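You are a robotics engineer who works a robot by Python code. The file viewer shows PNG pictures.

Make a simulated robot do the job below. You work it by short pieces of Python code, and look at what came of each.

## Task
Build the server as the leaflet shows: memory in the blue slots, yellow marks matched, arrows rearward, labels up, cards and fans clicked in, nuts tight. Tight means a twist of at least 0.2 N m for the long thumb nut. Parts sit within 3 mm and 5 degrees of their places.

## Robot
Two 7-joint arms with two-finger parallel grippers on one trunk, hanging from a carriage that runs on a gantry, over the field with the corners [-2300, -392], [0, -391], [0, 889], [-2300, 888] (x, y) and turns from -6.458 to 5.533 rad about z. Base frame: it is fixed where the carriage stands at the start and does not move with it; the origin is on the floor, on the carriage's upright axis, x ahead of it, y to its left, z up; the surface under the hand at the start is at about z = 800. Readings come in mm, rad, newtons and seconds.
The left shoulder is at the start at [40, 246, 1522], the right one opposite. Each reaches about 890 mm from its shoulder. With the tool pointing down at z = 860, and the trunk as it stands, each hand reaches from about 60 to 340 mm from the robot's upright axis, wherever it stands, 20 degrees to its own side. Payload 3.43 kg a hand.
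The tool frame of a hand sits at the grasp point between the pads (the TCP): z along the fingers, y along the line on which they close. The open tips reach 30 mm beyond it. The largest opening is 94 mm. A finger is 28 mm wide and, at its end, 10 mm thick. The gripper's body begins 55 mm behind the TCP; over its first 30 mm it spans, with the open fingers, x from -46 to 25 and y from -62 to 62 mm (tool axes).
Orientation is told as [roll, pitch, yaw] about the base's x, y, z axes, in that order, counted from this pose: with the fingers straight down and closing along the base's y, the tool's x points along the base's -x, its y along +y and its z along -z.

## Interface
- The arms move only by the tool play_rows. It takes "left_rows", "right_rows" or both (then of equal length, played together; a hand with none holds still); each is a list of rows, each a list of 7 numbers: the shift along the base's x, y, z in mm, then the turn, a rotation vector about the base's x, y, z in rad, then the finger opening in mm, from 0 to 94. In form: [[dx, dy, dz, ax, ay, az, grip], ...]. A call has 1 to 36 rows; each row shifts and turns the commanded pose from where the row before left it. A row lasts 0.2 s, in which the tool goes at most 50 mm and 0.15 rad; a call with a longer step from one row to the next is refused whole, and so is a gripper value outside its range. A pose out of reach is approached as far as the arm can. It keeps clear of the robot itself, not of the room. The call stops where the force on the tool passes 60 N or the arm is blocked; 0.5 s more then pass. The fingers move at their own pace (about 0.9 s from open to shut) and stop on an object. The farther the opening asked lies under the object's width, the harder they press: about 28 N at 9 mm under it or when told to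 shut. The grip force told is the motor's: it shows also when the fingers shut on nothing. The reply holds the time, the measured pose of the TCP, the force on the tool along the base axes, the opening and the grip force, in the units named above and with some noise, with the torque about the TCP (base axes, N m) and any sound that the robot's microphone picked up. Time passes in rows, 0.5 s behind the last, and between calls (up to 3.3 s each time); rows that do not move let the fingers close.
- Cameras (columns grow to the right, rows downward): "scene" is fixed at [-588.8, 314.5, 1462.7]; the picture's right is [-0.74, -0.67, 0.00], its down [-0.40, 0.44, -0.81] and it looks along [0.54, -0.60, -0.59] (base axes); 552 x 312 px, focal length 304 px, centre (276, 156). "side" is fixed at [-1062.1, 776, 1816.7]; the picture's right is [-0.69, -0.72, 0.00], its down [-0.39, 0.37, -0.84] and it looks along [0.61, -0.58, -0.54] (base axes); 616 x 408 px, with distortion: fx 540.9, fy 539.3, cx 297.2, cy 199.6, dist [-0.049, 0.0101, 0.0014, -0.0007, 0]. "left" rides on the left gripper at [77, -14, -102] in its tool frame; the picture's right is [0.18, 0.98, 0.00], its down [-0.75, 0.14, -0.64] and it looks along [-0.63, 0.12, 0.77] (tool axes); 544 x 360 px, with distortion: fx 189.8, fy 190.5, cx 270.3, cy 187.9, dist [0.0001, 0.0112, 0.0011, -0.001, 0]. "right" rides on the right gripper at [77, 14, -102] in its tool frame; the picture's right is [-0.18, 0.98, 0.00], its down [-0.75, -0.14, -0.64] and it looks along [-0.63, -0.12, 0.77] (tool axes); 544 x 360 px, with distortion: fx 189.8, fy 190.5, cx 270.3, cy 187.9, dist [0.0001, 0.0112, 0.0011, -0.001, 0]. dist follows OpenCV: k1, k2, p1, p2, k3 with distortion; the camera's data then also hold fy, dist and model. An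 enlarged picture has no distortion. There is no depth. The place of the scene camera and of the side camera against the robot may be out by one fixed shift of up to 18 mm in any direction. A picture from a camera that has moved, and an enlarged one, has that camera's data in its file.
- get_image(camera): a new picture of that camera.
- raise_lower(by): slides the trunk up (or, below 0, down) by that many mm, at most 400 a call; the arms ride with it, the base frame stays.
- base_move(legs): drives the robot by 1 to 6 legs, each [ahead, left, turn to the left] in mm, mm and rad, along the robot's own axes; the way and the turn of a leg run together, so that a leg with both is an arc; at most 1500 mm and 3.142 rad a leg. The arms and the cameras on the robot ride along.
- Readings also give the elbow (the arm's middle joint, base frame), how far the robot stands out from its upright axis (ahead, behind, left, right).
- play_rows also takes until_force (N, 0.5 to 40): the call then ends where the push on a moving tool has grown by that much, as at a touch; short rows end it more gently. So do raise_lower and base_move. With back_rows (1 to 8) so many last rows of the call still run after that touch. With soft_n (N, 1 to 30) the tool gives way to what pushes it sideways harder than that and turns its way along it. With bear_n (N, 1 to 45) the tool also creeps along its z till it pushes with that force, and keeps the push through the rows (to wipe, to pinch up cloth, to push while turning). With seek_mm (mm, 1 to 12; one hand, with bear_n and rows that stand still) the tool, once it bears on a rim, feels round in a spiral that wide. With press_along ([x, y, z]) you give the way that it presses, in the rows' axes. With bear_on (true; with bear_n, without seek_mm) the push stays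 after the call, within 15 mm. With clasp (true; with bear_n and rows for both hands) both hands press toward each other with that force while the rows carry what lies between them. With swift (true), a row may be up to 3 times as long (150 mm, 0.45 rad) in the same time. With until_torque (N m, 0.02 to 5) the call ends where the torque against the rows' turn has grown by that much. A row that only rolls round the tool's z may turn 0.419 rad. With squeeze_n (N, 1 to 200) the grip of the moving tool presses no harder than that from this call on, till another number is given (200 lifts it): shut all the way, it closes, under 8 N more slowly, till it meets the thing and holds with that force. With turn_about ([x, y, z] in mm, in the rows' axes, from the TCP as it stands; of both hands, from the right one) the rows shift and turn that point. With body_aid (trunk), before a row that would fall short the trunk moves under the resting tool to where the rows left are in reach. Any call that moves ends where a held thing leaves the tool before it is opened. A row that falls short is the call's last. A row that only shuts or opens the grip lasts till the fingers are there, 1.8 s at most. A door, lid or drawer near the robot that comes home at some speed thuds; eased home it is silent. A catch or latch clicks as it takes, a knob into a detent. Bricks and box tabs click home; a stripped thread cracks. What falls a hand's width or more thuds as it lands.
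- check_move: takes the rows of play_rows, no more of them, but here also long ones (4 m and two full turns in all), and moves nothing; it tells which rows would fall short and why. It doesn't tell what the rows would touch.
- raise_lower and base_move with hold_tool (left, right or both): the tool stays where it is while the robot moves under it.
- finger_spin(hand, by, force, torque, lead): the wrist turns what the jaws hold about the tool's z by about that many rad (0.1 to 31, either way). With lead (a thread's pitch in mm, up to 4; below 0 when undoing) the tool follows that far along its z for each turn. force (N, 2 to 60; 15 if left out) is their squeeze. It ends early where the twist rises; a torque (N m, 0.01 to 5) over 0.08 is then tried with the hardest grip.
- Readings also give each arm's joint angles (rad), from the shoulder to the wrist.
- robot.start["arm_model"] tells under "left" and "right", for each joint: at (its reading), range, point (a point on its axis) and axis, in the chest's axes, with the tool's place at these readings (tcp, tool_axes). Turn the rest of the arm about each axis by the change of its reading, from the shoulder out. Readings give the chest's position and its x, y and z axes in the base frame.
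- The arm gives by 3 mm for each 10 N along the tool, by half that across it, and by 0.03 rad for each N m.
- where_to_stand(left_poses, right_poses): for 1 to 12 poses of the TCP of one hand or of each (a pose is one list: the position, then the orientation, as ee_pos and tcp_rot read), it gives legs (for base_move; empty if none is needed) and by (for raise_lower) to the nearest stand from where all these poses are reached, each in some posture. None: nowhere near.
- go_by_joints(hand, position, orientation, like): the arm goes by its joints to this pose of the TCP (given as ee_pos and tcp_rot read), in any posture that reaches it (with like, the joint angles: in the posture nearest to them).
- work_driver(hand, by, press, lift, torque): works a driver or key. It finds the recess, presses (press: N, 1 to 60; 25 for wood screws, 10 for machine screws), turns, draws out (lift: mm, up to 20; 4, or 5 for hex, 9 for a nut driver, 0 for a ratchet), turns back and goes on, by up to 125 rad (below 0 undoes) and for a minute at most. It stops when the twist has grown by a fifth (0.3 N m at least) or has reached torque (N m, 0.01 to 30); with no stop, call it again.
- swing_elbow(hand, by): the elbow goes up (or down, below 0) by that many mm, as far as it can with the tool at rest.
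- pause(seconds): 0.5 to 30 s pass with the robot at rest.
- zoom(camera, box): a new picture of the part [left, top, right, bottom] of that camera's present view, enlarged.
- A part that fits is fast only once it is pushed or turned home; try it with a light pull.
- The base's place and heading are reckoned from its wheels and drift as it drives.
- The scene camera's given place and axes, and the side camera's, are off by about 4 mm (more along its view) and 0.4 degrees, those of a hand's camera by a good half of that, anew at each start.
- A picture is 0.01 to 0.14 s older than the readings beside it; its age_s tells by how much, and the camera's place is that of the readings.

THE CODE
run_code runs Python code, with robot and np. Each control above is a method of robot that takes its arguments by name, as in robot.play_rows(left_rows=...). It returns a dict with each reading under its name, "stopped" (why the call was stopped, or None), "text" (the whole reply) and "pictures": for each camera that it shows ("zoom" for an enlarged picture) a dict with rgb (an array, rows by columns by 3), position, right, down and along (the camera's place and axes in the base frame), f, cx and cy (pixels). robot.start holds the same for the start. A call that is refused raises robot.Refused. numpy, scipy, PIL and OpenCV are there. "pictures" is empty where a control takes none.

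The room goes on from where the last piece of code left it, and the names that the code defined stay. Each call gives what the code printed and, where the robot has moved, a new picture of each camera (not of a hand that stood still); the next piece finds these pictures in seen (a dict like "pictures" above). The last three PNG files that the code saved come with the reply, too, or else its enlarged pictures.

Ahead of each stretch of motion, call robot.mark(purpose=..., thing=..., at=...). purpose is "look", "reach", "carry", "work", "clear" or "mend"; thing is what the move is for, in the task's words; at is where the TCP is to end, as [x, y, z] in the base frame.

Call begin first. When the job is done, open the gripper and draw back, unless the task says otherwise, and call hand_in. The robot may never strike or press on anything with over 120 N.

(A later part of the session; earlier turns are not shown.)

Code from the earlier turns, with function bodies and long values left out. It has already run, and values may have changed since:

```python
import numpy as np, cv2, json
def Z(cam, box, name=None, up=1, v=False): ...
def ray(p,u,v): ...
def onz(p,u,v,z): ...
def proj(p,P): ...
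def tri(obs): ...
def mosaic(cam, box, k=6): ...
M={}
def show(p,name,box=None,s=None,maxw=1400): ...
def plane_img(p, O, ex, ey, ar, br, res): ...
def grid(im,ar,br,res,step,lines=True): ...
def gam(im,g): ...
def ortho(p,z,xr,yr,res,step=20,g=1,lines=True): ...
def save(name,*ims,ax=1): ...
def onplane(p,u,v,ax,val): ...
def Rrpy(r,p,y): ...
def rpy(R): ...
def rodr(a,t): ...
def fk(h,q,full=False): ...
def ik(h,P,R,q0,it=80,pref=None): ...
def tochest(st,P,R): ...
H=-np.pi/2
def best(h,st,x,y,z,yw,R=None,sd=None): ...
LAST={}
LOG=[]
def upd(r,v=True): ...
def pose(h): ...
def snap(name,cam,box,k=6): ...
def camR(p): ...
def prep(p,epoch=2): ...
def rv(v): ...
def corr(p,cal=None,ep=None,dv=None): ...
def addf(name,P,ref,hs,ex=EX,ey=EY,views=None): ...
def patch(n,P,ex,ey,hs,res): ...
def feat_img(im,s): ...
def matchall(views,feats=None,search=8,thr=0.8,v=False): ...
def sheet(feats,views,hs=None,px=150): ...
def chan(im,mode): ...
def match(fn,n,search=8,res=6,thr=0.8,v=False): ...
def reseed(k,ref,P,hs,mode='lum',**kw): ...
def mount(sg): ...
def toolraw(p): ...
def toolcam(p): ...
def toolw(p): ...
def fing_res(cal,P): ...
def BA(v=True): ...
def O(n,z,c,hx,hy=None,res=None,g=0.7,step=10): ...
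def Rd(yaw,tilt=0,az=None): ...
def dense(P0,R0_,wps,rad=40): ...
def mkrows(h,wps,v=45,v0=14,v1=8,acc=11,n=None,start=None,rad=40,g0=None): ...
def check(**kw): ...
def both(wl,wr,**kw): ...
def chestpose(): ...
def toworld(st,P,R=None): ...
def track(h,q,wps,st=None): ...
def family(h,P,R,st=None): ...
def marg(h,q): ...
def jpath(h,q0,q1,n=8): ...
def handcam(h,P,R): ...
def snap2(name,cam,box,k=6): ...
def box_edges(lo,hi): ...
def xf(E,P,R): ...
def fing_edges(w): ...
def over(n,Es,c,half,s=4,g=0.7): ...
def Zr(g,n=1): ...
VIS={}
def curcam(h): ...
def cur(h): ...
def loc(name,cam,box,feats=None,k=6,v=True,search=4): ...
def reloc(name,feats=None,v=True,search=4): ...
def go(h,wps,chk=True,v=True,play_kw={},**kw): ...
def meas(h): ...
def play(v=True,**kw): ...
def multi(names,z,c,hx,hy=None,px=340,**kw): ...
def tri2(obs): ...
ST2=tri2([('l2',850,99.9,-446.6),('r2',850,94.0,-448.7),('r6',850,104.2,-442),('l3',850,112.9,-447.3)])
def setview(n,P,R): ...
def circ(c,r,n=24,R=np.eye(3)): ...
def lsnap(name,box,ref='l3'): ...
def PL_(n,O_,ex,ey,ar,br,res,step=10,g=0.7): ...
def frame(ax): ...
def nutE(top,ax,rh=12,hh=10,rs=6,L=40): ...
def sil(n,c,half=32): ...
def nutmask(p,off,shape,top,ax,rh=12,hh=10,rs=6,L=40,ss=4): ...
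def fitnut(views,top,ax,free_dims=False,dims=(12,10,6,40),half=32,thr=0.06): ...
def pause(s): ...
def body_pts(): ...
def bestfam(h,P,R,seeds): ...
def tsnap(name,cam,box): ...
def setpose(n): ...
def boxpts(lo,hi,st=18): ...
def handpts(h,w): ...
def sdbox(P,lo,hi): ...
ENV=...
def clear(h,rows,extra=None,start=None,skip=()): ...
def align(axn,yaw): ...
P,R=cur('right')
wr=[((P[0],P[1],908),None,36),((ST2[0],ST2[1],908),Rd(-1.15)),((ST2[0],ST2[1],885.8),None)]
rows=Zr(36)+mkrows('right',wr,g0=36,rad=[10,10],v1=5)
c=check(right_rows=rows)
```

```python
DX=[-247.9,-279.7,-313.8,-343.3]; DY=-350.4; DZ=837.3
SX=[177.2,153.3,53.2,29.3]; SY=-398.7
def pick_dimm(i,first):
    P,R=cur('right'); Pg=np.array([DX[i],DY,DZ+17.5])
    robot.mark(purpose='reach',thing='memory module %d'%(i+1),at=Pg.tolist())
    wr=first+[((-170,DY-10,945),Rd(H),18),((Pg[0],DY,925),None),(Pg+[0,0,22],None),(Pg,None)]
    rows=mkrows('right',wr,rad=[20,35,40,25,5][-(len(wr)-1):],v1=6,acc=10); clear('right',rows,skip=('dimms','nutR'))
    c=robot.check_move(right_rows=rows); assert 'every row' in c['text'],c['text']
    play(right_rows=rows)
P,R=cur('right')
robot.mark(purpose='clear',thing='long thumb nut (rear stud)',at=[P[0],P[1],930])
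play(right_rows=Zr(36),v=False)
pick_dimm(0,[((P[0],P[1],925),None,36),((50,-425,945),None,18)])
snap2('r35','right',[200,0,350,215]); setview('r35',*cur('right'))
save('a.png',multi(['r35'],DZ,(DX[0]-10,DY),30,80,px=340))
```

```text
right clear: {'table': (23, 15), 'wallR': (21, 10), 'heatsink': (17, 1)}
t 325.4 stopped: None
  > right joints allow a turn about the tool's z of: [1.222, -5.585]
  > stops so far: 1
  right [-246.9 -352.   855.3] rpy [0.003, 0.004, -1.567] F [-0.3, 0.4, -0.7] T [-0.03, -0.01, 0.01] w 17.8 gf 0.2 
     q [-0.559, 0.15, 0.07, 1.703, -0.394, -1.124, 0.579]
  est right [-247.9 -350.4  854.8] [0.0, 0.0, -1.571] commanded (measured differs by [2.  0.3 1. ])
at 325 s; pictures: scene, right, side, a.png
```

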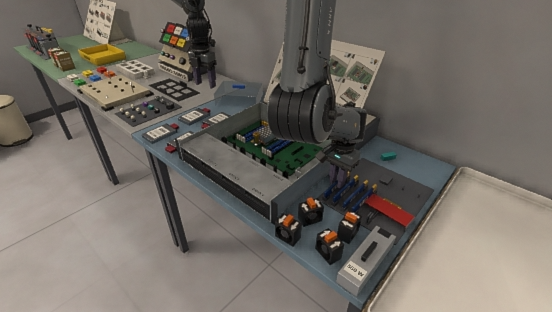

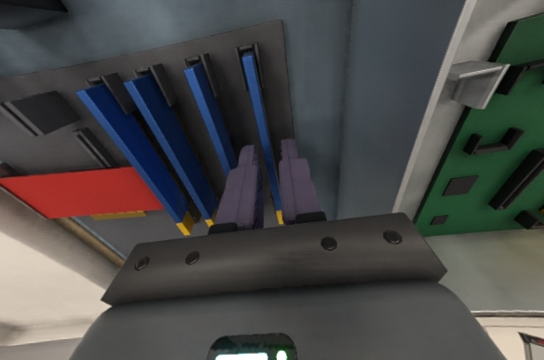

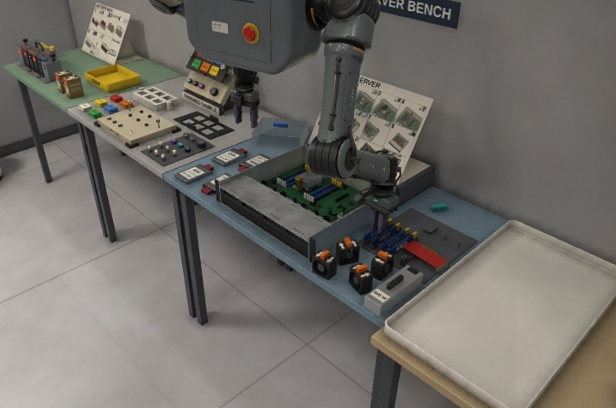

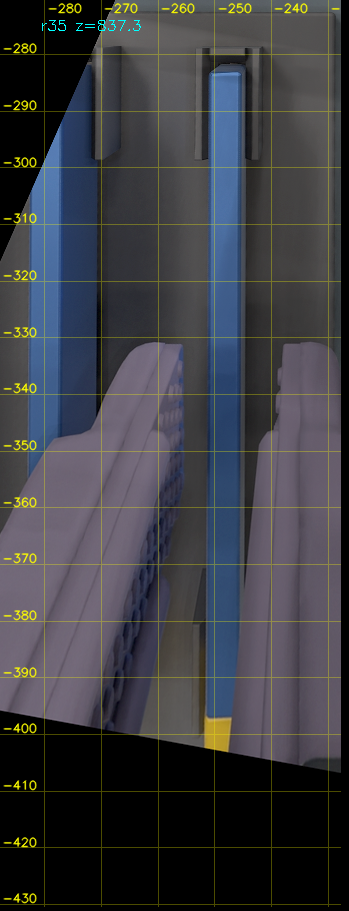

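```python
P,R=cur('right'); VIS['right']=(LAST['clock'],(P+[0.6,-0.9,0.7],R))
play(right_rows=[[-0.6,0.9,-0.7,0,0,0,18]]+Zr(0))
dE=box_edges((-66.5,-2.8,17.5),(66.5,2.8,43))+box_edges((-66.5,-0.7,43),(66.5,0.7,48.8)); dpts=boxpts((-66.5,-3,17.5),(66.5,3,48.8))
def carry_dimm(i):
    P,R=cur('right'); Ph=np.array([SX[i],SY,891.])
    robot.mark(purpose='carry',thing='memory module %d'%(i+1),at=[SX[i],SY,862])
    wr=[((P[0],P[1],915),None),((-205,P[1]-10,962),None),((Ph[0]-35,SY,950),Rd(H)),(Ph+[0,0,30],None),(Ph,None)]
    rows=mkrows('right',wr,rad=[22,30,25,10],v0=10,v1=6,acc=10); clear('right',rows[3:],extra=dpts,start=(P+np.sum(rows[:3],0)[:3],R))
    c=robot.check_move(right_rows=rows); assert 'every row' in c['text'],c['text']
    play(right_rows=rows)
if 3<LAST['right_grip_width']<13:
    carry_dimm(0)
    loc('r36','right',[60,0,440,215]); tsnap('r36n','right',[205,30,296,150]); snap2('sc36','scene',[215,100,307,160])
    P,R=cur('right')
    save('a.png',gam(grid(plane_img(M['r36nT'],[0,0,17.5],[0,1,0],[1,0,0],(-12,12),(10,80),12),(-12,12),(10,80),12,5),0.7),over('r36',[xf(dE,P,R),box_edges((SX[0]-4.5,SY-66.8,812),(SX[0]+4.5,SY+66.8,819))],np.array([SX[0],-345,840]),40,None))
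    save('b.png',over('sc36',[xf(dE,P,R)],np.array([SX[0],SY,850]),90,None))
```

```text
t 326.7 stopped: None
  > right joints allow a turn about the tool's z of: [1.222, -5.585]
  > stops so far: 1
  right [-247.7 -350.8  854.3] rpy [-0.001, 0.004, -1.57] F [-2.2, 0.0, -0.3] T [0.02, 0.06, -0.08] w 5.0 gf 27.7 
     q [-0.559, 0.152, 0.07, 1.702, -0.391, -1.122, 0.579]
  est right [-247.9 -350.4  854.8] [0.0, 0.0, -1.571] commanded (measured differs by [-0.3 -1.5 -0.9])
right clear: {'table': (40, 14), 'wallR': (26, 2), 'wallL': (42, 14), 'heatsink': (37, 14), 'fans': (36, 1), 'nutR': (35, 9), 'nutF': (35, 9)}
t 332.0 stopped: None
  > right joints allow a turn about the tool's z of: [0.0, -6.109]
  > stops so far: 1
  right [ 177.  -397.3  890.1] rpy [-0.002, 0.004, -1.57] F [0.6, 0.8, -0.4] T [0.0, 0.01, 0.02] w 5.0 gf 28.4 
     q [0.403, -0.166, -1.044, 0.909, -0.735, -1.161, 1.927]
  est right [ 177.2 -398.7  891. ] [0.0, 0.0, -1.571] commanded (measured differs by [-1.1  2.6 -0.9])
r36 dv [-0.49  1.34  1.41 -1.02  1.52 -0.57] [('tri', 0.06), ('chip5', 0.04)]
r36 tool [ 175.34 -396.78  890.18] rpy mrad [   -1.85     5.93 -1569.37] raw [ 176.02 -398.02  888.67] ee [ 177.  -397.3  890.1]
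at 332 s; pictures: scene, right, side, a.png, b.png
```

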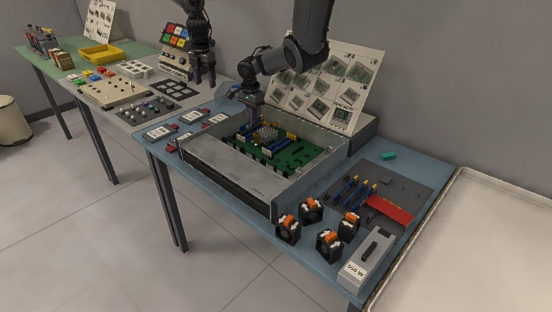

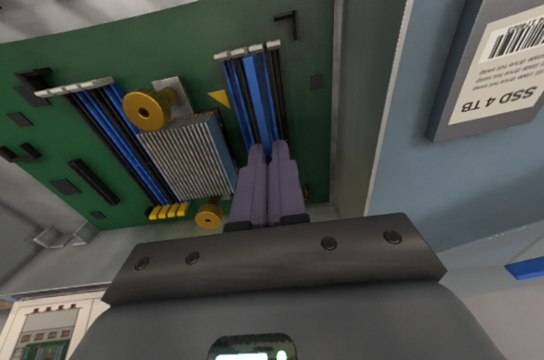

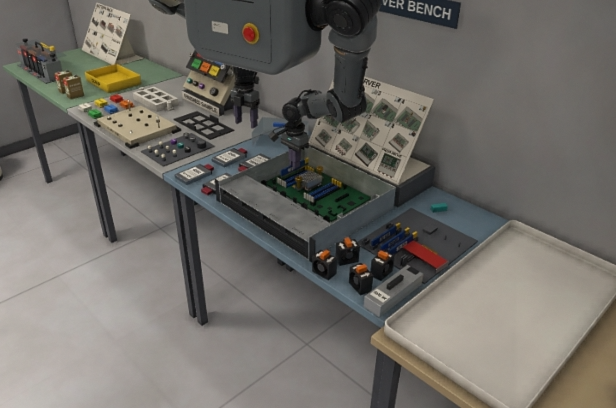

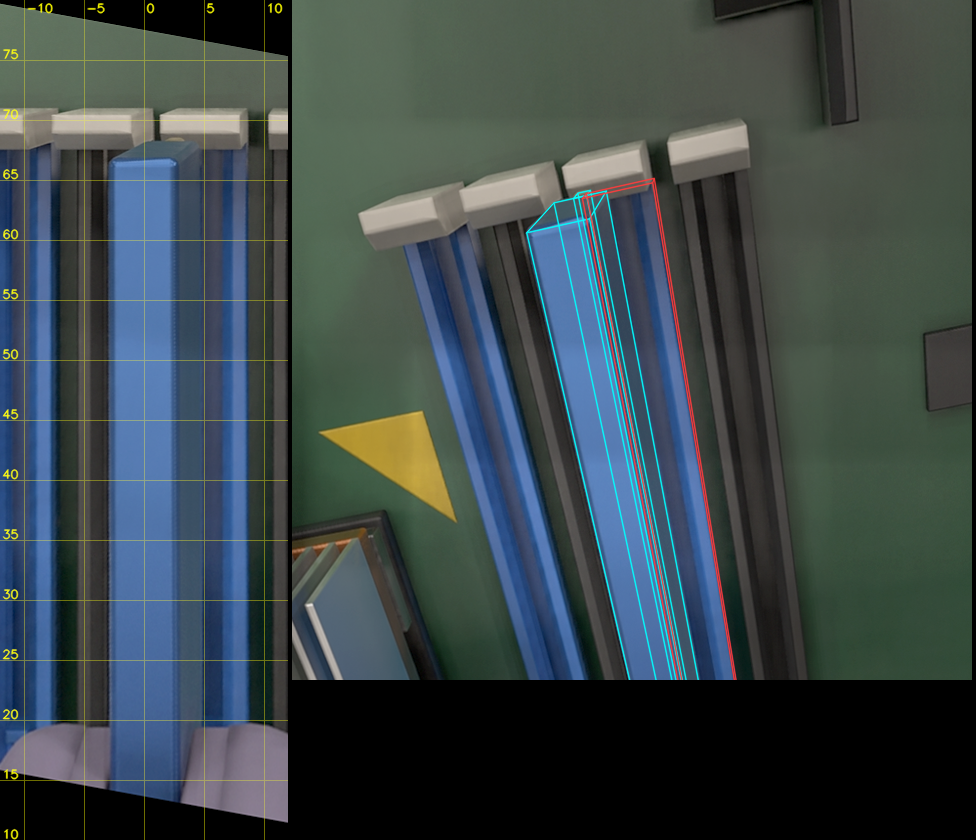

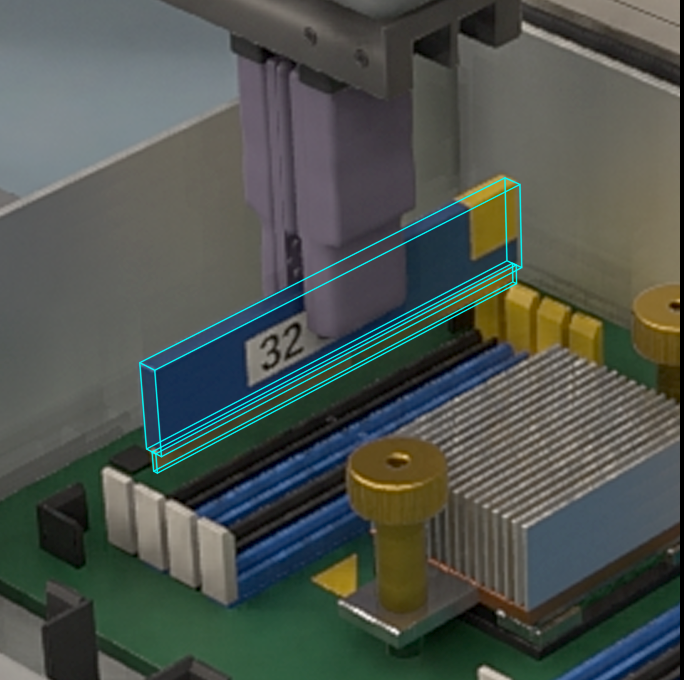

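```python
def lower_dimm(i,zend=859.5,f=10):
    rows=mkrows('right',[((SX[i],SY,888.5),Rd(H))],v=3.5,v0=3.5,v1=3.5)
    rows+=[[0,0,-3.5,0,0,0,0]]*5; n=int(np.ceil((871-zend)/1.5)); rows+=[[0,0,-(871-zend)/n,0,0,0,0]]*n
    return play(right_rows=rows,until_force=f)
r=lower_dimm(0)
snap2('sc37','scene',[215,100,307,160]); P,R=cur('right')
save('b.png',over('sc37',[xf(dE,P,R)],np.array([SX[0],SY,835]),90,None))
```

```text
t 335.6 stopped: stopped in row 14 (right hand): the force on the tool changed by as much as was asked; the commanded pose now lies on the row's line, as far along as the tool got
  > right joints allow a turn about the tool's z of: [0.0, -2.443]
  > stops so far: 1
  > stopped in row 14 (right hand): the force on the tool changed by as much as was asked; the commanded pose now lies on the row's line, as far along as the tool got
  right [ 179.7 -400.4  865. ] rpy [0.006, -0.002, -1.568] F [0.0, -0.3, -2.2] T [-0.04, -0.05, 0.07] w 5.0 gf 27.9 
     q [0.504, -0.211, -1.215, 0.726, -0.745, -0.962, 2.047]
  est right [ 178.52 -399.99  866.19] [0.005, -0.002, -1.568] measured
at 336 s; pictures: scene, right, side, b.png
```

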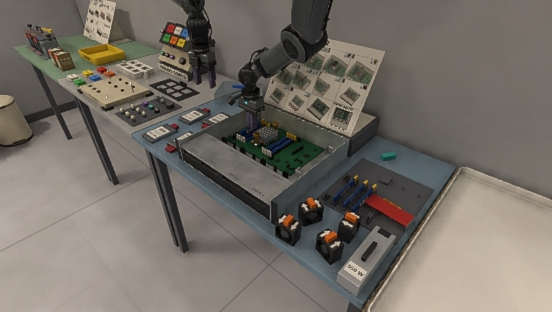

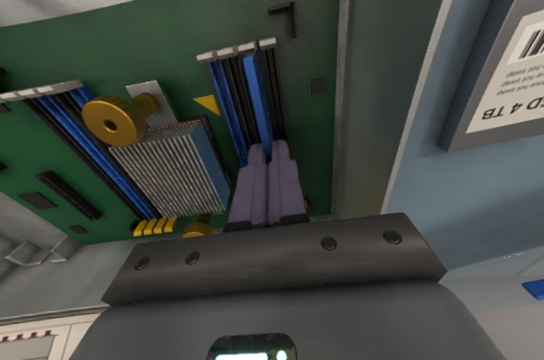

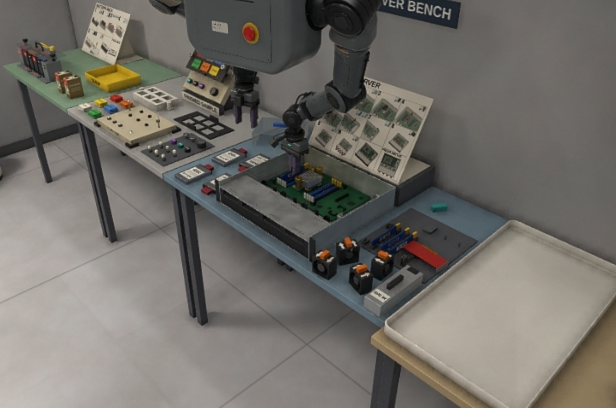

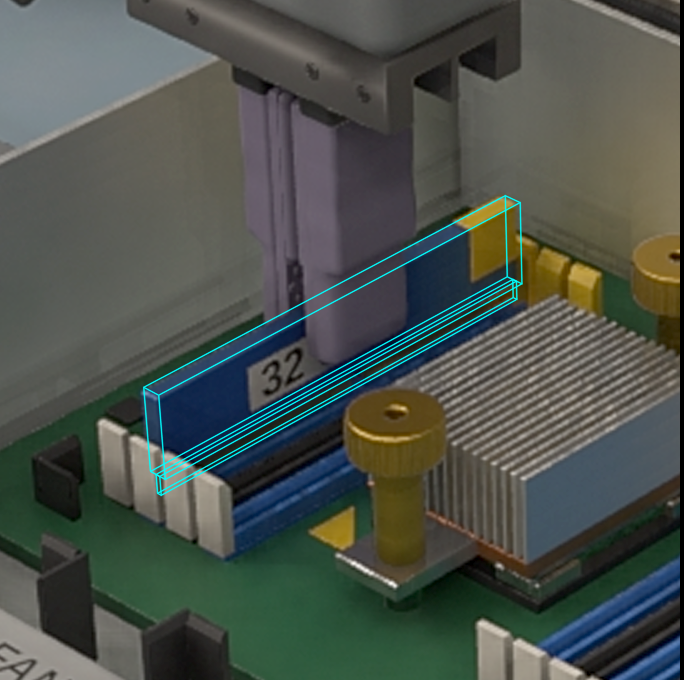

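```python
loc('r37','right',[150,0,400,160])
P,R=cur('right')
save('a.png',over('r37',[xf(dE,P,R),box_edges((SX[0]-4.5,SY-66.8,812),(SX[0]+4.5,SY+66.8,819))],np.array([SX[0],-345,830]),35,None))
if abs(P[0]-SX[0])<1.0 and abs(P[1]-SY)<1.2:
    robot.mark(purpose='work',thing='memory module 1',at=[SX[0],SY,861])
    r=play(right_rows=[[0,0,-1.2,0,0,0,0]]*14,until_force=35)
```

```text
r37 dv [-1.4   2.33  0.09  0.59  0.23  0.26] [('tri', 0.05), ('chip5', 0.03)]
r37 tool [ 178.28 -398.96  865.84] rpy mrad [    4.81    -1.46 -1568.36] raw [ 179.68 -401.34  865.79] ee [ 179.7 -400.4  865. ]
at 336 s; pictures: a.png
```

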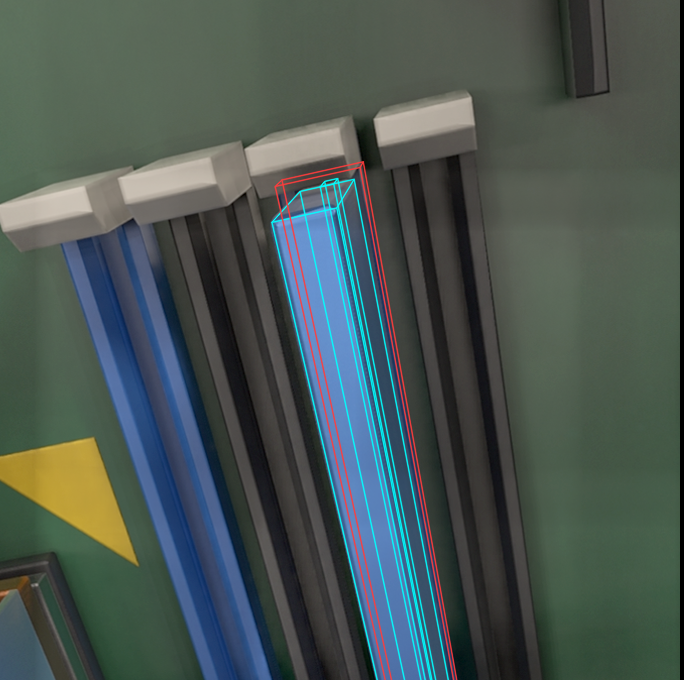

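```python
robot.mark(purpose='work',thing='memory module 1',at=[SX[0],SY,861])
r=play(right_rows=[[-1.1,0.2,0,0,0.004,-0.002,0]]+[[0,0,-1.2,0,0,0,0]]*14,until_force=32)
loc('r38','right',[150,0,400,160]); snap2('sc38','scene',[215,100,307,160])
P,R=cur('right')
save('a.png',over('r38',[xf(dE,P,R),box_edges((SX[0]-4.5,SY-66.8,812),(SX[0]+4.5,SY+66.8,819))],np.array([SX[0],-345,830]),35,None),over('sc38',[xf(dE,P,R)],np.array([SX[0],SY,835]),90,None))
```

```text
t 338.7 stopped: None
  > right joints allow a turn about the tool's z of: [0.0, -0.524]
  > heard: snap
  > stops so far: 1
  right [ 178.9 -400.9  862.4] rpy [0.001, 0.001, -1.57] F [-1.3, 1.0, 8.6] T [0.15, 0.06, -0.01] w 5.0 gf 27.2 
     q [0.569, -0.241, -1.335, 0.651, -0.81, -0.85, 2.185]
  est right [ 177.77 -398.92  862.56] [-0.001, 0.002, -1.57] measured
r38 dv [-1.95  1.66  0.09 -0.02 -0.38 -0.32] [('tri', 0.02), ('chip5', 0.02)]
r38 tool [ 177.53 -399.12  861.92] rpy mrad [   -0.57     2.29 -1570.31] raw [ 179.46 -400.78  861.84] ee [ 178.9 -400.9  862.4]
at 339 s; pictures: scene, right, side, a.png
```

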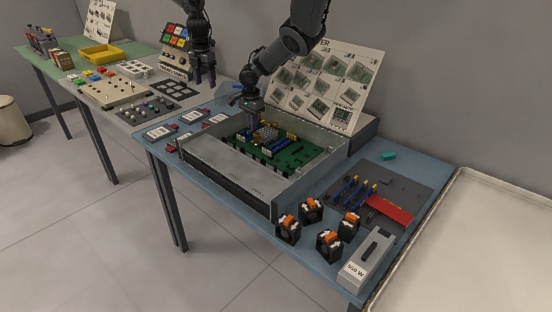

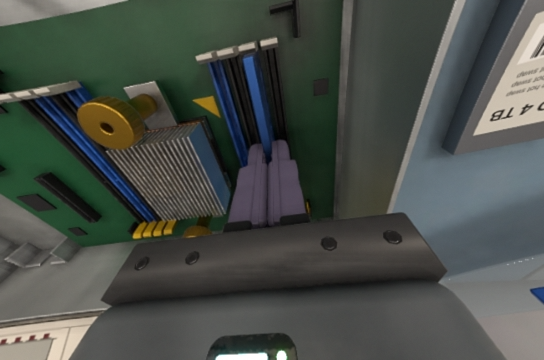

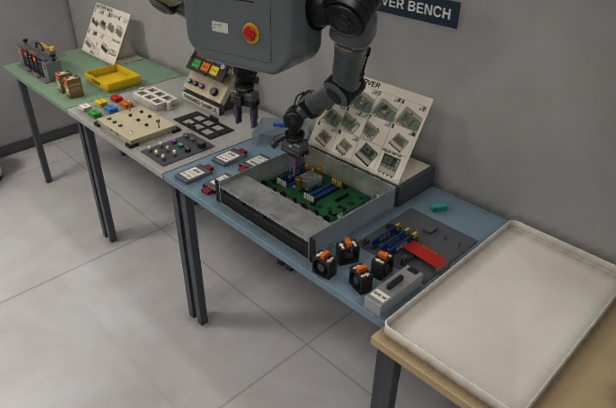

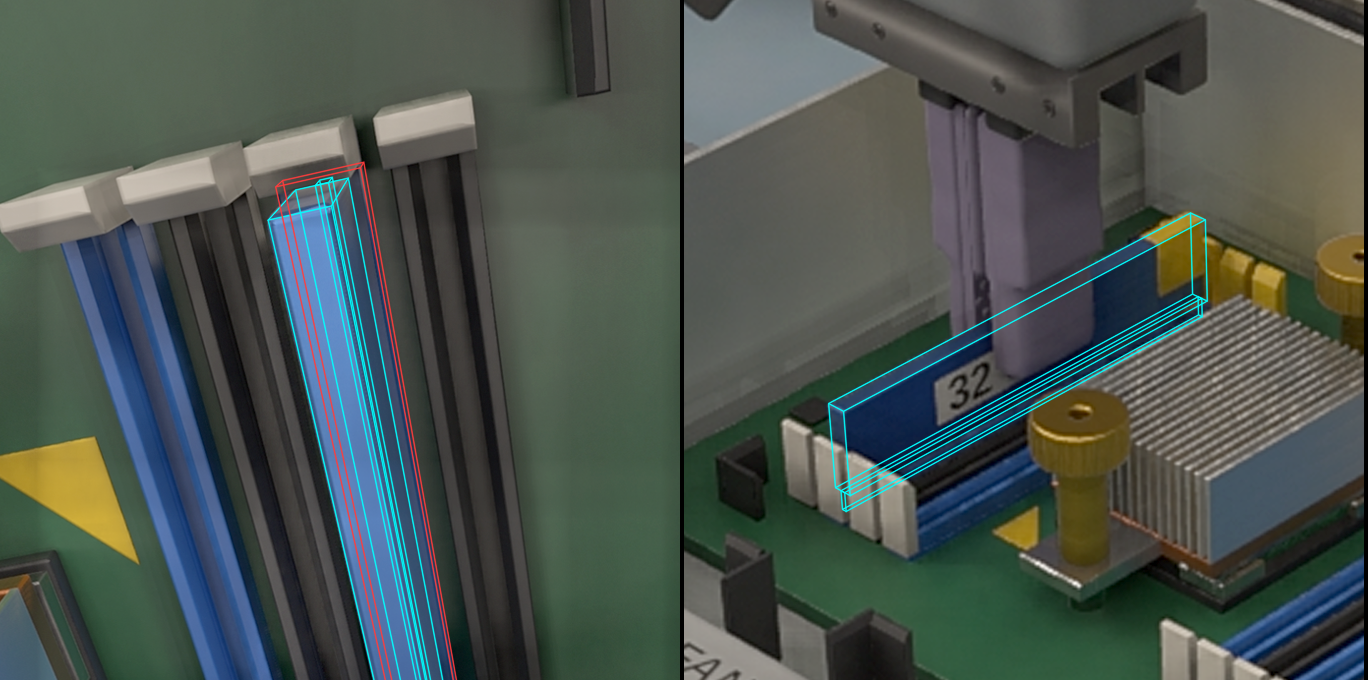

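```python
print(LOG[-1]); 
for L in LOG[-4:]: print([l for l in L.split('\n') if l.startswith(('chest position','trunk'))])
print(toworld(chestpose(),fk('right',LAST['right_joint angles'])[0]))
check(right_rows=[[0,0,-1.2,0,0,0,0]]*3)
```

```text
clock: 338.7
left_ee_pos: [387.0, -351.2, 998.8]
left_tcp_rot: [-0.006, 0.006, 1.808]
left_wrist_force: [-0.3, 1.2, 0.2]
left_wrist_torque: [0.0, -0.01, 0.01]
left_grip_width: 59.8
left_gripper_force: 0.0
left_joint angles: [1.068, 1.075, -1.833, 1.88, -0.942, -0.433, -0.841]
left_elbow: [555.4, -183.8, 1427.4]
right_ee_pos: [178.9, -400.9, 862.4]
right_tcp_rot: [0.001, 0.001, -1.57]
right_wrist_force: [-1.3, 1.0, 8.6]
right_wrist_torque: [0.15, 0.06, -0.01]
right_grip_width: 5.0
right_gripper_force: 27.2
right_joint angles: [0.569, -0.241, -1.335, 0.651, -0.81, -0.85, 2.185]
right_elbow: [-87.0, -338.8, 1252.9]
right joints allow a turn about the tool's z of: [0.0, -0.524]
trunk travel left (down, up): [-675.0, 106.0]
robot x, y, heading: [-0.3, -97.0, -1.364]
stands out: [434.0, 94.0, 606.0, 316.0]
chest position: [-2.2, -96.4, 1521.4]
chest axes: [[0.2058, -0.9786, 0.0001], [0.9786, 0.2058, 0.0], [-0.0001, 0.0001, 1.0]]
heard: snap
stops so far: 1
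['trunk travel left (down, up): [-675.0, 106.0]', 'chest position: [-2.4, -96.3, 1521.2]']
['trunk travel left (down, up): [-675.0, 106.0]', 'chest position: [-2.4, -96.3, 1520.7]']
['trunk travel left (down, up): [-675.0, 106.0]', 'chest position: [-2.2, -96.3, 1521.6]']
['trunk travel left (down, up): [-675.0, 106.0]', 'chest position: [-2.2, -96.4, 1521.4]']
[ 178.76 -399.78  860.06]
check: every row is in reach
at 339 s; pictures: scene, side
```

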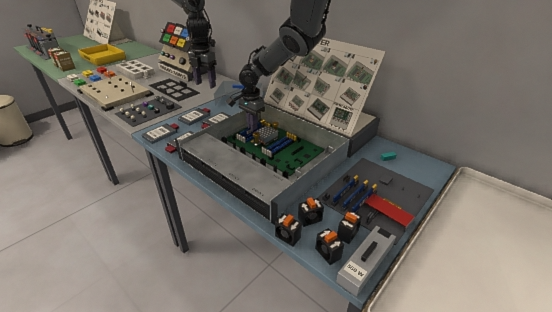

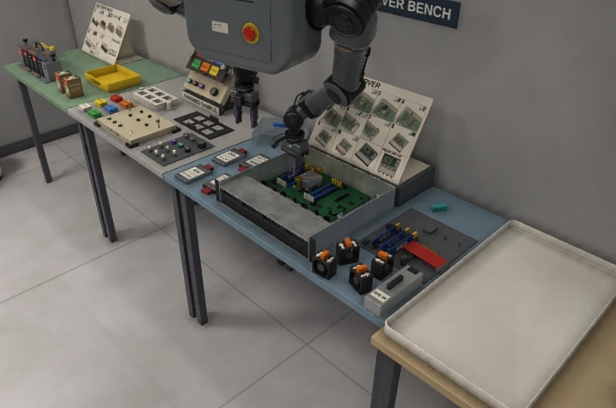

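```python
r=play(right_rows=[[0,0,1.0,0,0,0,0]]*5+Zr(0,2))
print([l for l in r['text'].split('\n') if 'right_mean' in l])
```

```text
t 340.2 stopped: None
  > right joints allow a turn about the tool's z of: [0.349, -1.571]
  > stops so far: 1
  right [ 178.5 -400.9  862.4] rpy [0.006, -0.001, -1.572] F [3.9, -0.8, -4.0] T [0.06, -0.11, 0.0] w 5.0 gf 28.0 
     q [0.567, -0.232, -1.337, 0.667, -0.812, -0.85, 2.189]
  est right [ 177.04 -398.88  861.83] [0.005, 0.001, -1.571] measured
['right_mean force: [3.77, -0.45, -4.14]']
at 340 s; pictures: scene, side
```

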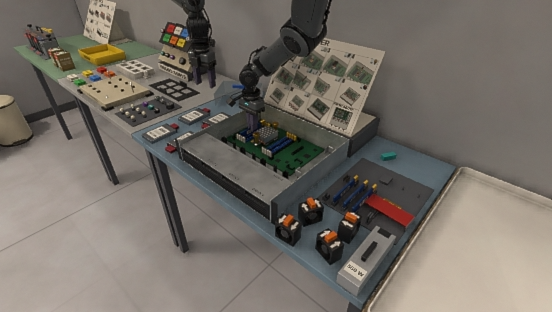

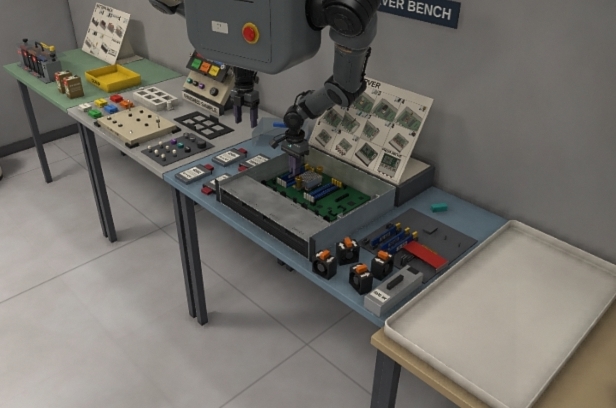

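```python
def release(h,g):
    P,R=cur(h); m0=meas(h); play(v=False,**{h+'_rows':Zr(g)}); m1=meas(h)
    F=np.array(LAST[h+'_wrist_force']); VIS[h]=(LAST['clock'],(P+(m1[0]-m0[0])*0.7,R)); print('released',cur(h)[0],LAST[h+'_grip_width'],F)
def refine_dimm(name,i):
    snap2(name,'right',[200,0,350,215]); setview(name,*cur('right'))
    save('a.png',multi([name],DZ,(DX[i],DY+10),20,70,px=300))
robot.mark(purpose='clear',thing='memory module 1',at=[SX[0],SY,925])
release('right',15); P,R=cur('right')
pick_dimm(1,[((P[0],P[1],920),None,15),((P[0]-50,SY+5,945),None,18)])
refine_dimm('r39',1)
```

```text
released [ 176.8  -398.31  861.18] 14.8 [ 0.1 -0.1 -0.1]
right clear: {'table': (23, 17), 'wallR': (27, 11), 'wallL': (35, 1), 'heatsink': (28, 1)}
t 345.7 stopped: None
  > right joints allow a turn about the tool's z of: [3.142, -5.411]
  > stops so far: 1
  right [-280.3 -352.5  857. ] rpy [-0.005, -0.005, -1.567] F [-0.5, 0.5, 0.1] T [0.05, 0.02, 0.03] w 18.1 gf 0.0 
     q [0.028, 0.988, -1.091, 1.689, -0.553, -0.691, 1.868]
  est right [-279.7 -350.4  854.8] [0.0, 0.0, -1.571] commanded (measured differs by [-2.4 -1.3  1.7])
at 346 s; pictures: scene, right, side, a.png
```

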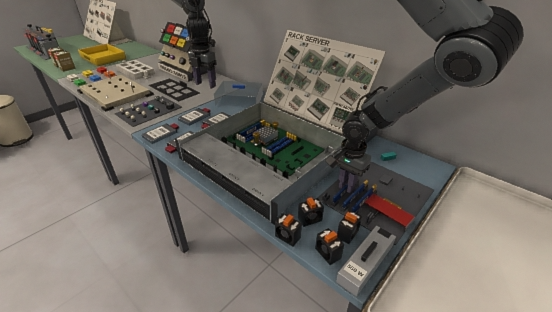

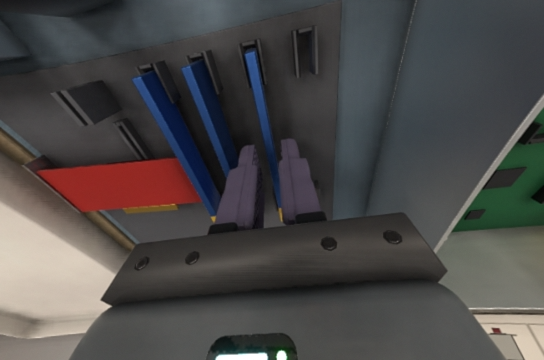

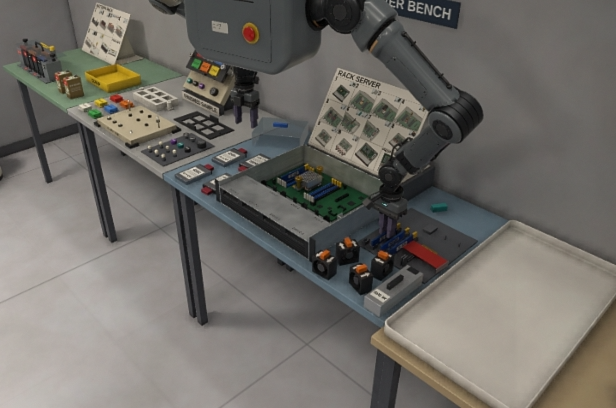

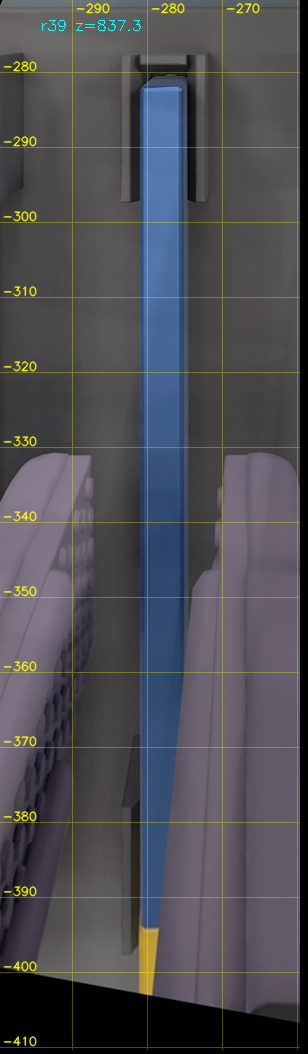

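```python
P,R=cur('right'); VIS['right']=(LAST['clock'],(P+[-1.5,-1.8,2.6],meas('right')[1]))
rows=mkrows('right',[((DX[1]-0.2,DY,DZ+17.5),Rd(H),18)])
play(right_rows=rows+Zr(0))
def look_dimm(name,i):
    loc(name,'right',[60,0,440,215]); tsnap(name+'n','right',[205,30,296,150]); snap2('sc'+name,'scene',[225,100,317,160])
    P,R=cur('right')
    save('a.png',gam(grid(plane_img(M[name+'nT'],[0,0,17.5],[0,1,0],[1,0,0],(-10,10),(14,80),10),(-10,10),(14,80),10,5),0.7),over(name,[xf(dE,P,R),box_edges((SX[i]-4.5,SY-66.8,812),(SX[i]+4.5,SY+66.8,819))],np.array([SX[i],-345,840]),40,None)[:,100:600],over('sc'+name,[xf(dE,P,R)],np.array([SX[i],SY,850]),90,None))
ENV['d1']=((174,-466,812),(180,-332,845))
if 3<LAST['right_grip_width']<13:
    carry_dimm(1); look_dimm('r40',1)
```

```text
t 346.8 stopped: None
  > right joints allow a turn about the tool's z of: [3.142, -5.411]
  > stops so far: 1
  right [-279.3 -350.4  854.9] rpy [-0.007, 0.001, -1.569] F [-2.2, 1.1, 0.9] T [-0.06, 0.07, -0.03] w 5.3 gf 28.4 
     q [0.026, 0.979, -1.093, 1.682, -0.557, -0.693, 1.868]
  est right [-279.9 -350.4  854.8] [0.0, 0.0, -1.571] commanded (measured differs by [-0.6  1.   1.1])
right clear: {'table': (40, 14), 'wallR': (26, 3), 'heatsink': (15, 14), 'dimms': (38, 1), 'fans': (33, 1), 'nutR': (27, 11), 'nutF': (27, 11), 'd1': (18, 14)}
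t 350.4 stopped: None
  > right joints allow a turn about the tool's z of: [1.745, -3.84]
  > stops so far: 1
  right [ 155.2 -396.5  891.3] rpy [-0.003, 0.003, -1.568] F [-0.3, -0.7, 0.4] T [-0.02, -0.01, 0.0] w 5.3 gf 28.2 
     q [0.581, -0.11, -1.337, 0.923, -1.005, -0.916, 2.4]
  est right [ 153.3 -398.7  891. ] [0.0, 0.0, -1.571] commanded (measured differs by [1.3 1.7 0.5])
r40 dv [ 0.2   1.07 -0.39  0.81  3.1  -2.78] [('tri', 1.06), ('chip1', 0.1), ('chip5', 0.25)]
r40 tool [ 153.94 -396.3   891.44] rpy mrad [   -7.31     2.24 -1571.29] raw [ 154.25 -397.49  891.85] ee [ 155.2 -396.5  891.3]
at 350 s; pictures: scene, right, side, a.png
```

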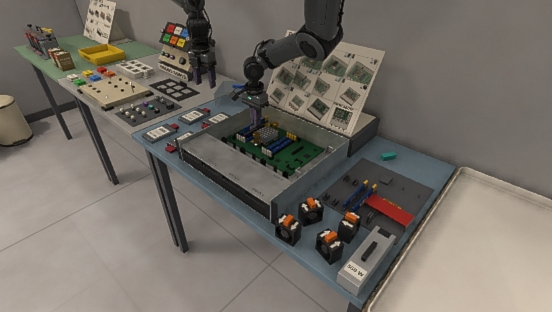

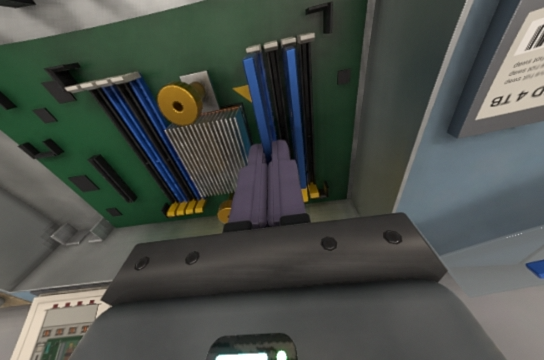

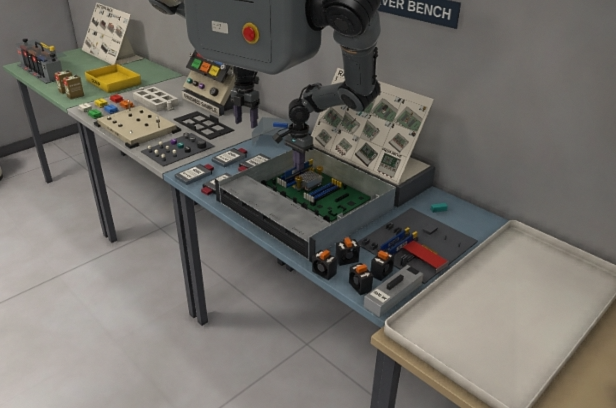

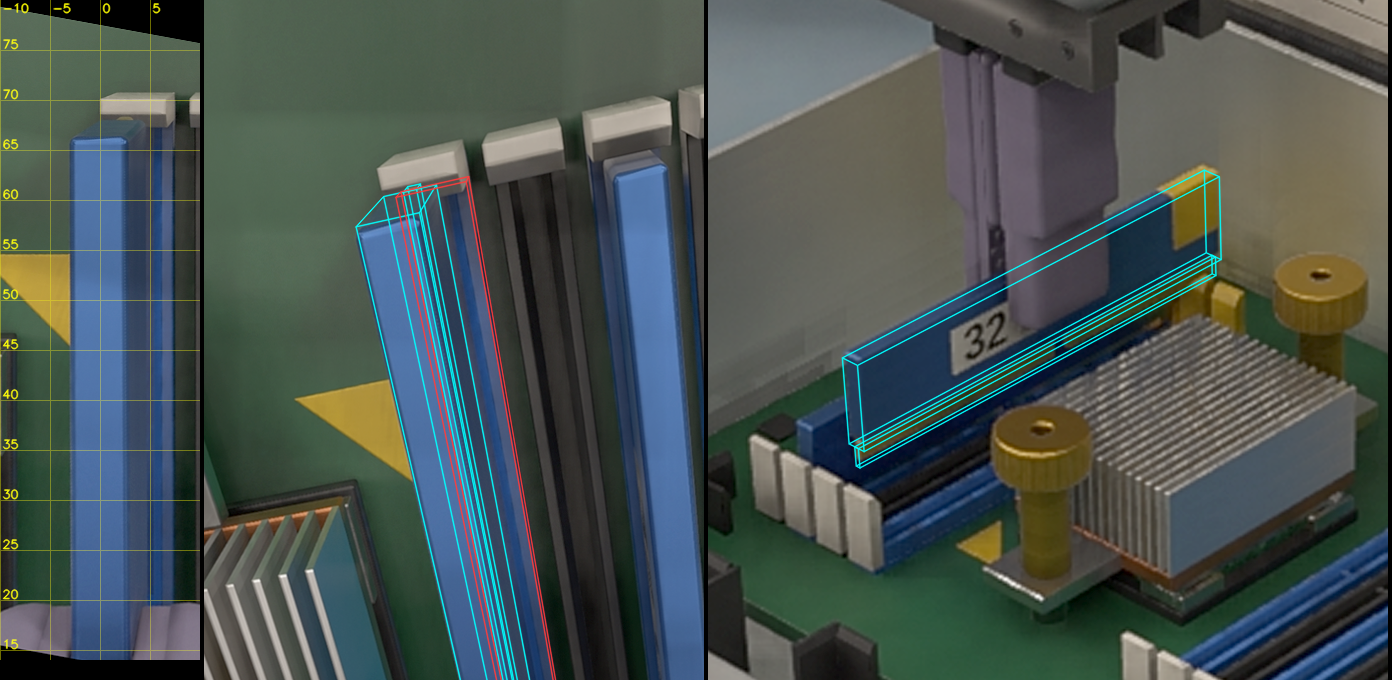

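```python
reloc('r40',['chip1','chip2','chip3','chip4','chip5'])
def blend(h,cmd,k=0.7):
    P,R=cur(h); VIS[h]=(LAST['clock'],(k*P+(1-k)*np.array(cmd),R))
def lower_dimm(i,dy=0,zend=864.5,f=8):
    rows=mkrows('right',[((SX[i],SY+dy,888.5),Rd(H))],v=3.5,v0=3.5,v1=3.5)
    rows+=[[0,0,-3.5,0,0,0,0]]*5; n=int(np.ceil((871-zend)/1.5)); rows+=[[0,0,-(871-zend)/n,0,0,0,0]]*n
    return play(right_rows=rows,until_force=f)
CH=['chip1','chip2','chip3','chip4','chip5']
def look2(name,i):
    loc(name,'right',[60,0,400,190],feats=CH+(['tri'] if i>1 else [])); P,R=cur('right')
    save('a.png',over(name,[xf(dE,P,R),box_edges((SX[i]-4.5,SY-66.8,812),(SX[i]+4.5,SY+66.8,819))],np.array([SX[i],-345,830]),35,None))
    print('pcb edge off by',P+R@[0,0,48.8]-[SX[i],SY,813.1])
blend('right',(SX[1],SY,891),0.75)
lower_dimm(1,0.3); look2('r41',1)
```

```text
r40 dv [-0.66  1.3   0.14  1.12  0.41 -1.38] [('chip1', 0.03), ('chip5', 0.01)]
r40 tool [ 153.44 -396.05  891.91] rpy mrad [   -4.61     2.54 -1569.89] raw [ 154.25 -397.49  891.85] ee [ 155.2 -396.5  891.3]
t 353.3 stopped: stopped in row 12 (right hand): the force on the tool changed by as much as was asked; the commanded pose now lies on the row's line, as far along as the tool got
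  > right joints allow a turn about the tool's z of: [1.571, -3.491]
  > stops so far: 1
  > stopped in row 12 (right hand): the force on the tool changed by as much as was asked; the commanded pose now lies on the row's line, as far along as the tool got
  right [ 156.  -399.7  867.5] rpy [0.003, -0.004, -1.569] F [0.2, 0.9, -0.2] T [0.0, 0.01, 0.03] w 5.3 gf 27.8 
     q [0.576, -0.138, -1.379, 0.82, -0.89, -0.857, 2.307]
  est right [ 153.81 -399.07  867.21] [0.001, -0.003, -1.572] measured
r41 dv [-0.17  0.21 -0.   -0.18 -0.07  1.06] [('chip5', 0.03)]
r41 tool [ 154.17 -398.81  866.71] rpy mrad [    1.79    -3.08 -1570.08] raw [ 154.25 -398.99  866.7 ] ee [ 156.  -399.7  867.5]
pcb edge off by [ 0.96 -0.26  4.81]
at 353 s; pictures: scene, right, side, a.png
```

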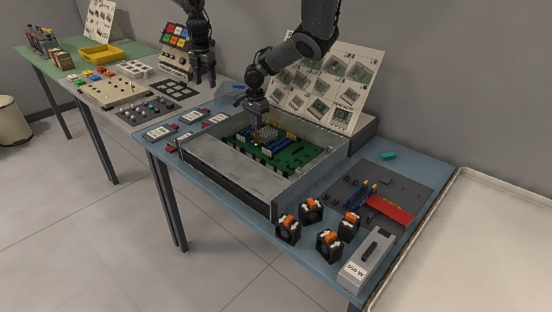

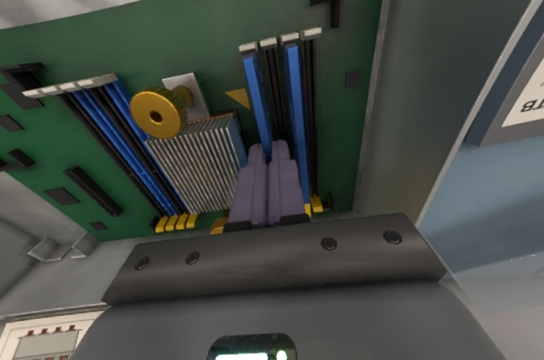

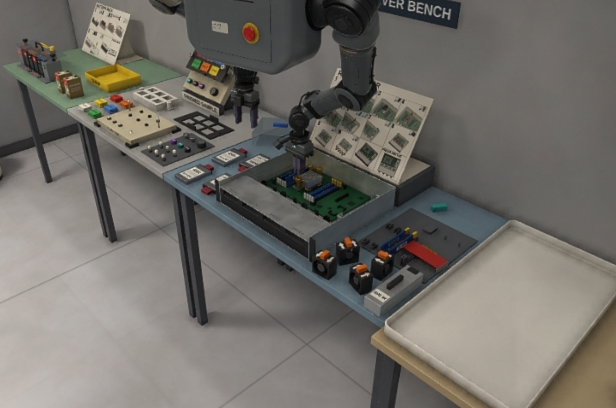

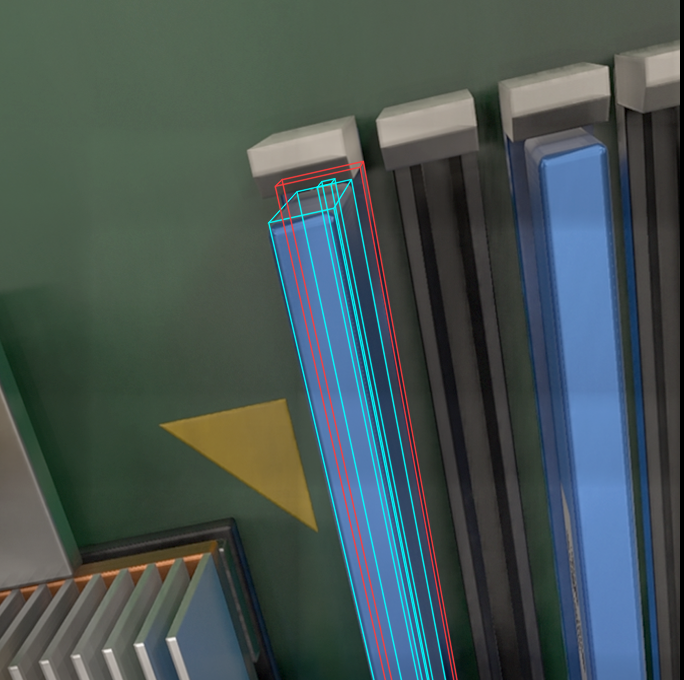

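```python
def pull(h,g,target=5.0):
    "rise until the tool pulls with about target newtons; tell whether the part came along"
    F=LAST[h+'_wrist_force'][2]; z0=meas(h)[0][2]; d=(F+target)*0.4; n=int(np.ceil(d/2))
    r=play(v=False,**{h+'_rows':[[0,0,d/n,0,0,0,g]]*n+Zr(g,2)})
    print('pull: rows rose %.1f, tool rose %.1f,'%(d,meas(h)[0][2]-z0),[l for l in r['text'].split('\n') if h+'_mean' in l or 'heard' in l])
def press_dimm(i,dx,dy):
    robot.mark(purpose='work',thing='memory module %d'%(i+1),at=[SX[i],SY,861.9])
    r=play(right_rows=[[dx,dy,0,0,0,0,0]]+[[0,0,-1.2,0,0,0,0]]*14,until_force=32)
    if 'snap' in r['text']: pull('right',0)
    look2('rp%d'%i,i)
press_dimm(1,-0.9,0.5)
```

```text
t 356.6 stopped: None
  > right joints allow a turn about the tool's z of: [1.396, -3.316]
  > heard: snap
  > stops so far: 1
  right [ 155.9 -399.8  859.5] rpy [-0.001, -0.004, -1.569] F [-5.0, 3.6, 26.2] T [0.09, 0.26, -0.09] w 5.4 gf 28.0 
     q [0.572, -0.154, -1.382, 0.778, -0.864, -0.845, 2.279]
  est right [ 154.08 -399.43  858.85] [-0.002, -0.003, -1.569] measured
pull: rows rose 12.5, tool rose 2.0, ['right_mean force: [3.11, -1.96, -8.21]']
rp1 dv [-1.18  1.54  0.76  1.34  1.36  0.45] [('chip5', 0.03)]
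rp1 tool [ 153.52 -398.81  860.75] rpy mrad [    5.19    -8.57 -1572.48] raw [ 154.8  -400.48  860.08] ee [ 154.7 -398.6  862.5]
pcb edge off by [ 0.47 -0.53 -1.15]
at 359 s; pictures: scene, right, side, a.png
```

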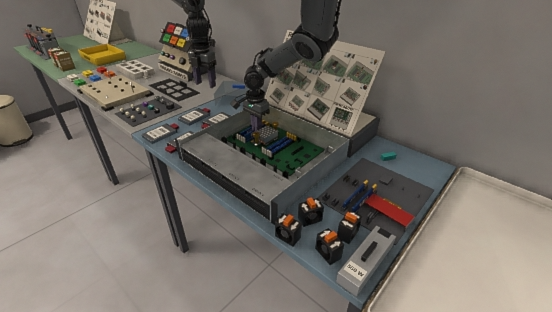

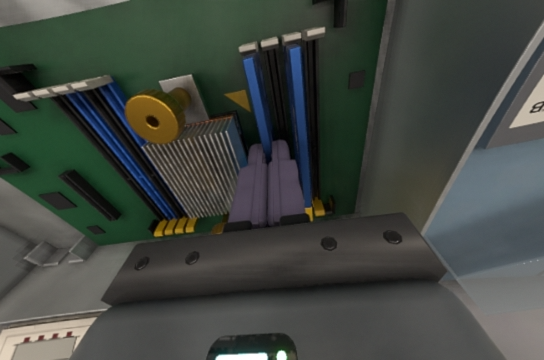

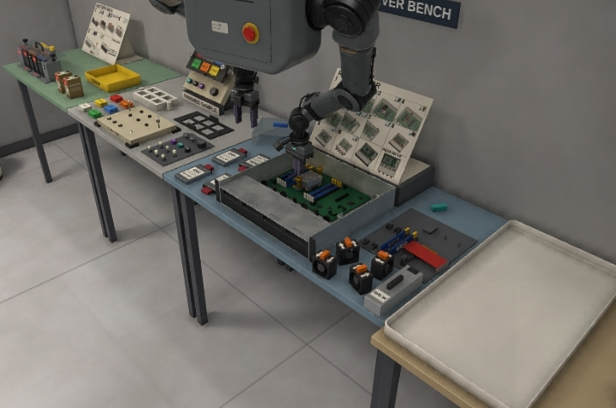

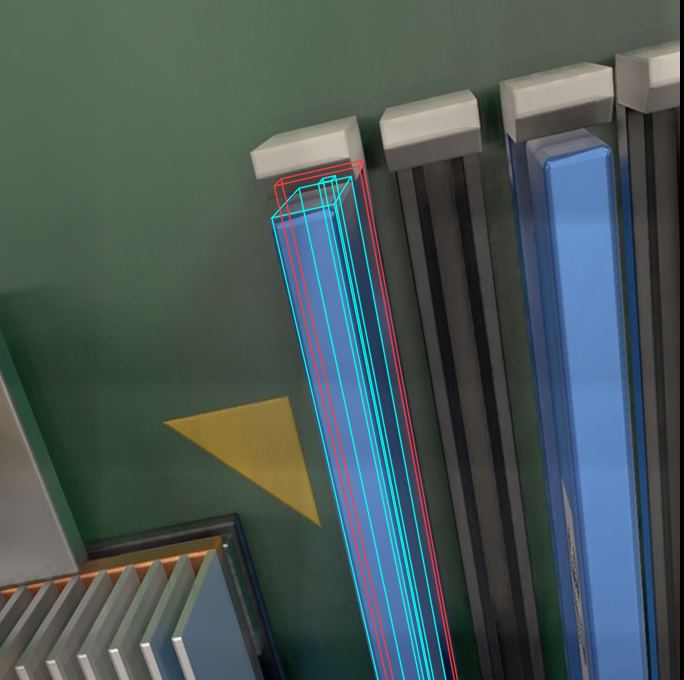

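```python
def release(h,g):
    P,R=cur(h); m0=meas(h); F0=np.array(LAST[h+'_wrist_force']); play(v=False,**{h+'_rows':Zr(g)}); m1=meas(h)
    Pn=0.5*(P+m1[0]-m0[0])+0.25*m1[0]+0.25*(P-F0*[0.15,0.15,0.3])
    VIS[h]=(LAST['clock'],(Pn,m1[1])); print('released',Pn,LAST[h+'_grip_width'],LAST[h+'_wrist_force'])
ENV['d2']=((150,-466,812),(156.5,-332,845))
robot.mark(purpose='clear',thing='memory module 2',at=[SX[1],SY,925])
release('right',14); P,R=cur('right')
pick_dimm(2,[((P[0],P[1],925),None,14),((P[0]-50,SY+5,945),None,18)])
refine_dimm('r42',2)
```

```text
released [ 153.44 -398.73  861.45] 14.1 [-0.9, -0.7, 0.0]
right clear: {'table': (23, 18), 'wallR': (28, 11), 'heatsink': (6, 1), 'nutF': (31, 1), 'd1': (3, 1), 'd2': (3, 1)}
t 363.9 stopped: None
  > right joints allow a turn about the tool's z of: [3.142, -5.411]
  > stops so far: 1
  right [-312.5 -350.6  857.8] rpy [-0.004, 0.007, -1.572] F [-0.4, 0.3, -1.5] T [-0.05, 0.01, 0.0] w 17.6 gf 0.0 
     q [0.077, 1.059, -1.178, 1.679, -0.52, -0.606, 1.887]
  est right [-313.8 -350.4  854.8] [0.0, 0.0, -1.571] commanded (measured differs by [0.3 0.1 2.9])
at 364 s; pictures: scene, right, side, a.png
```

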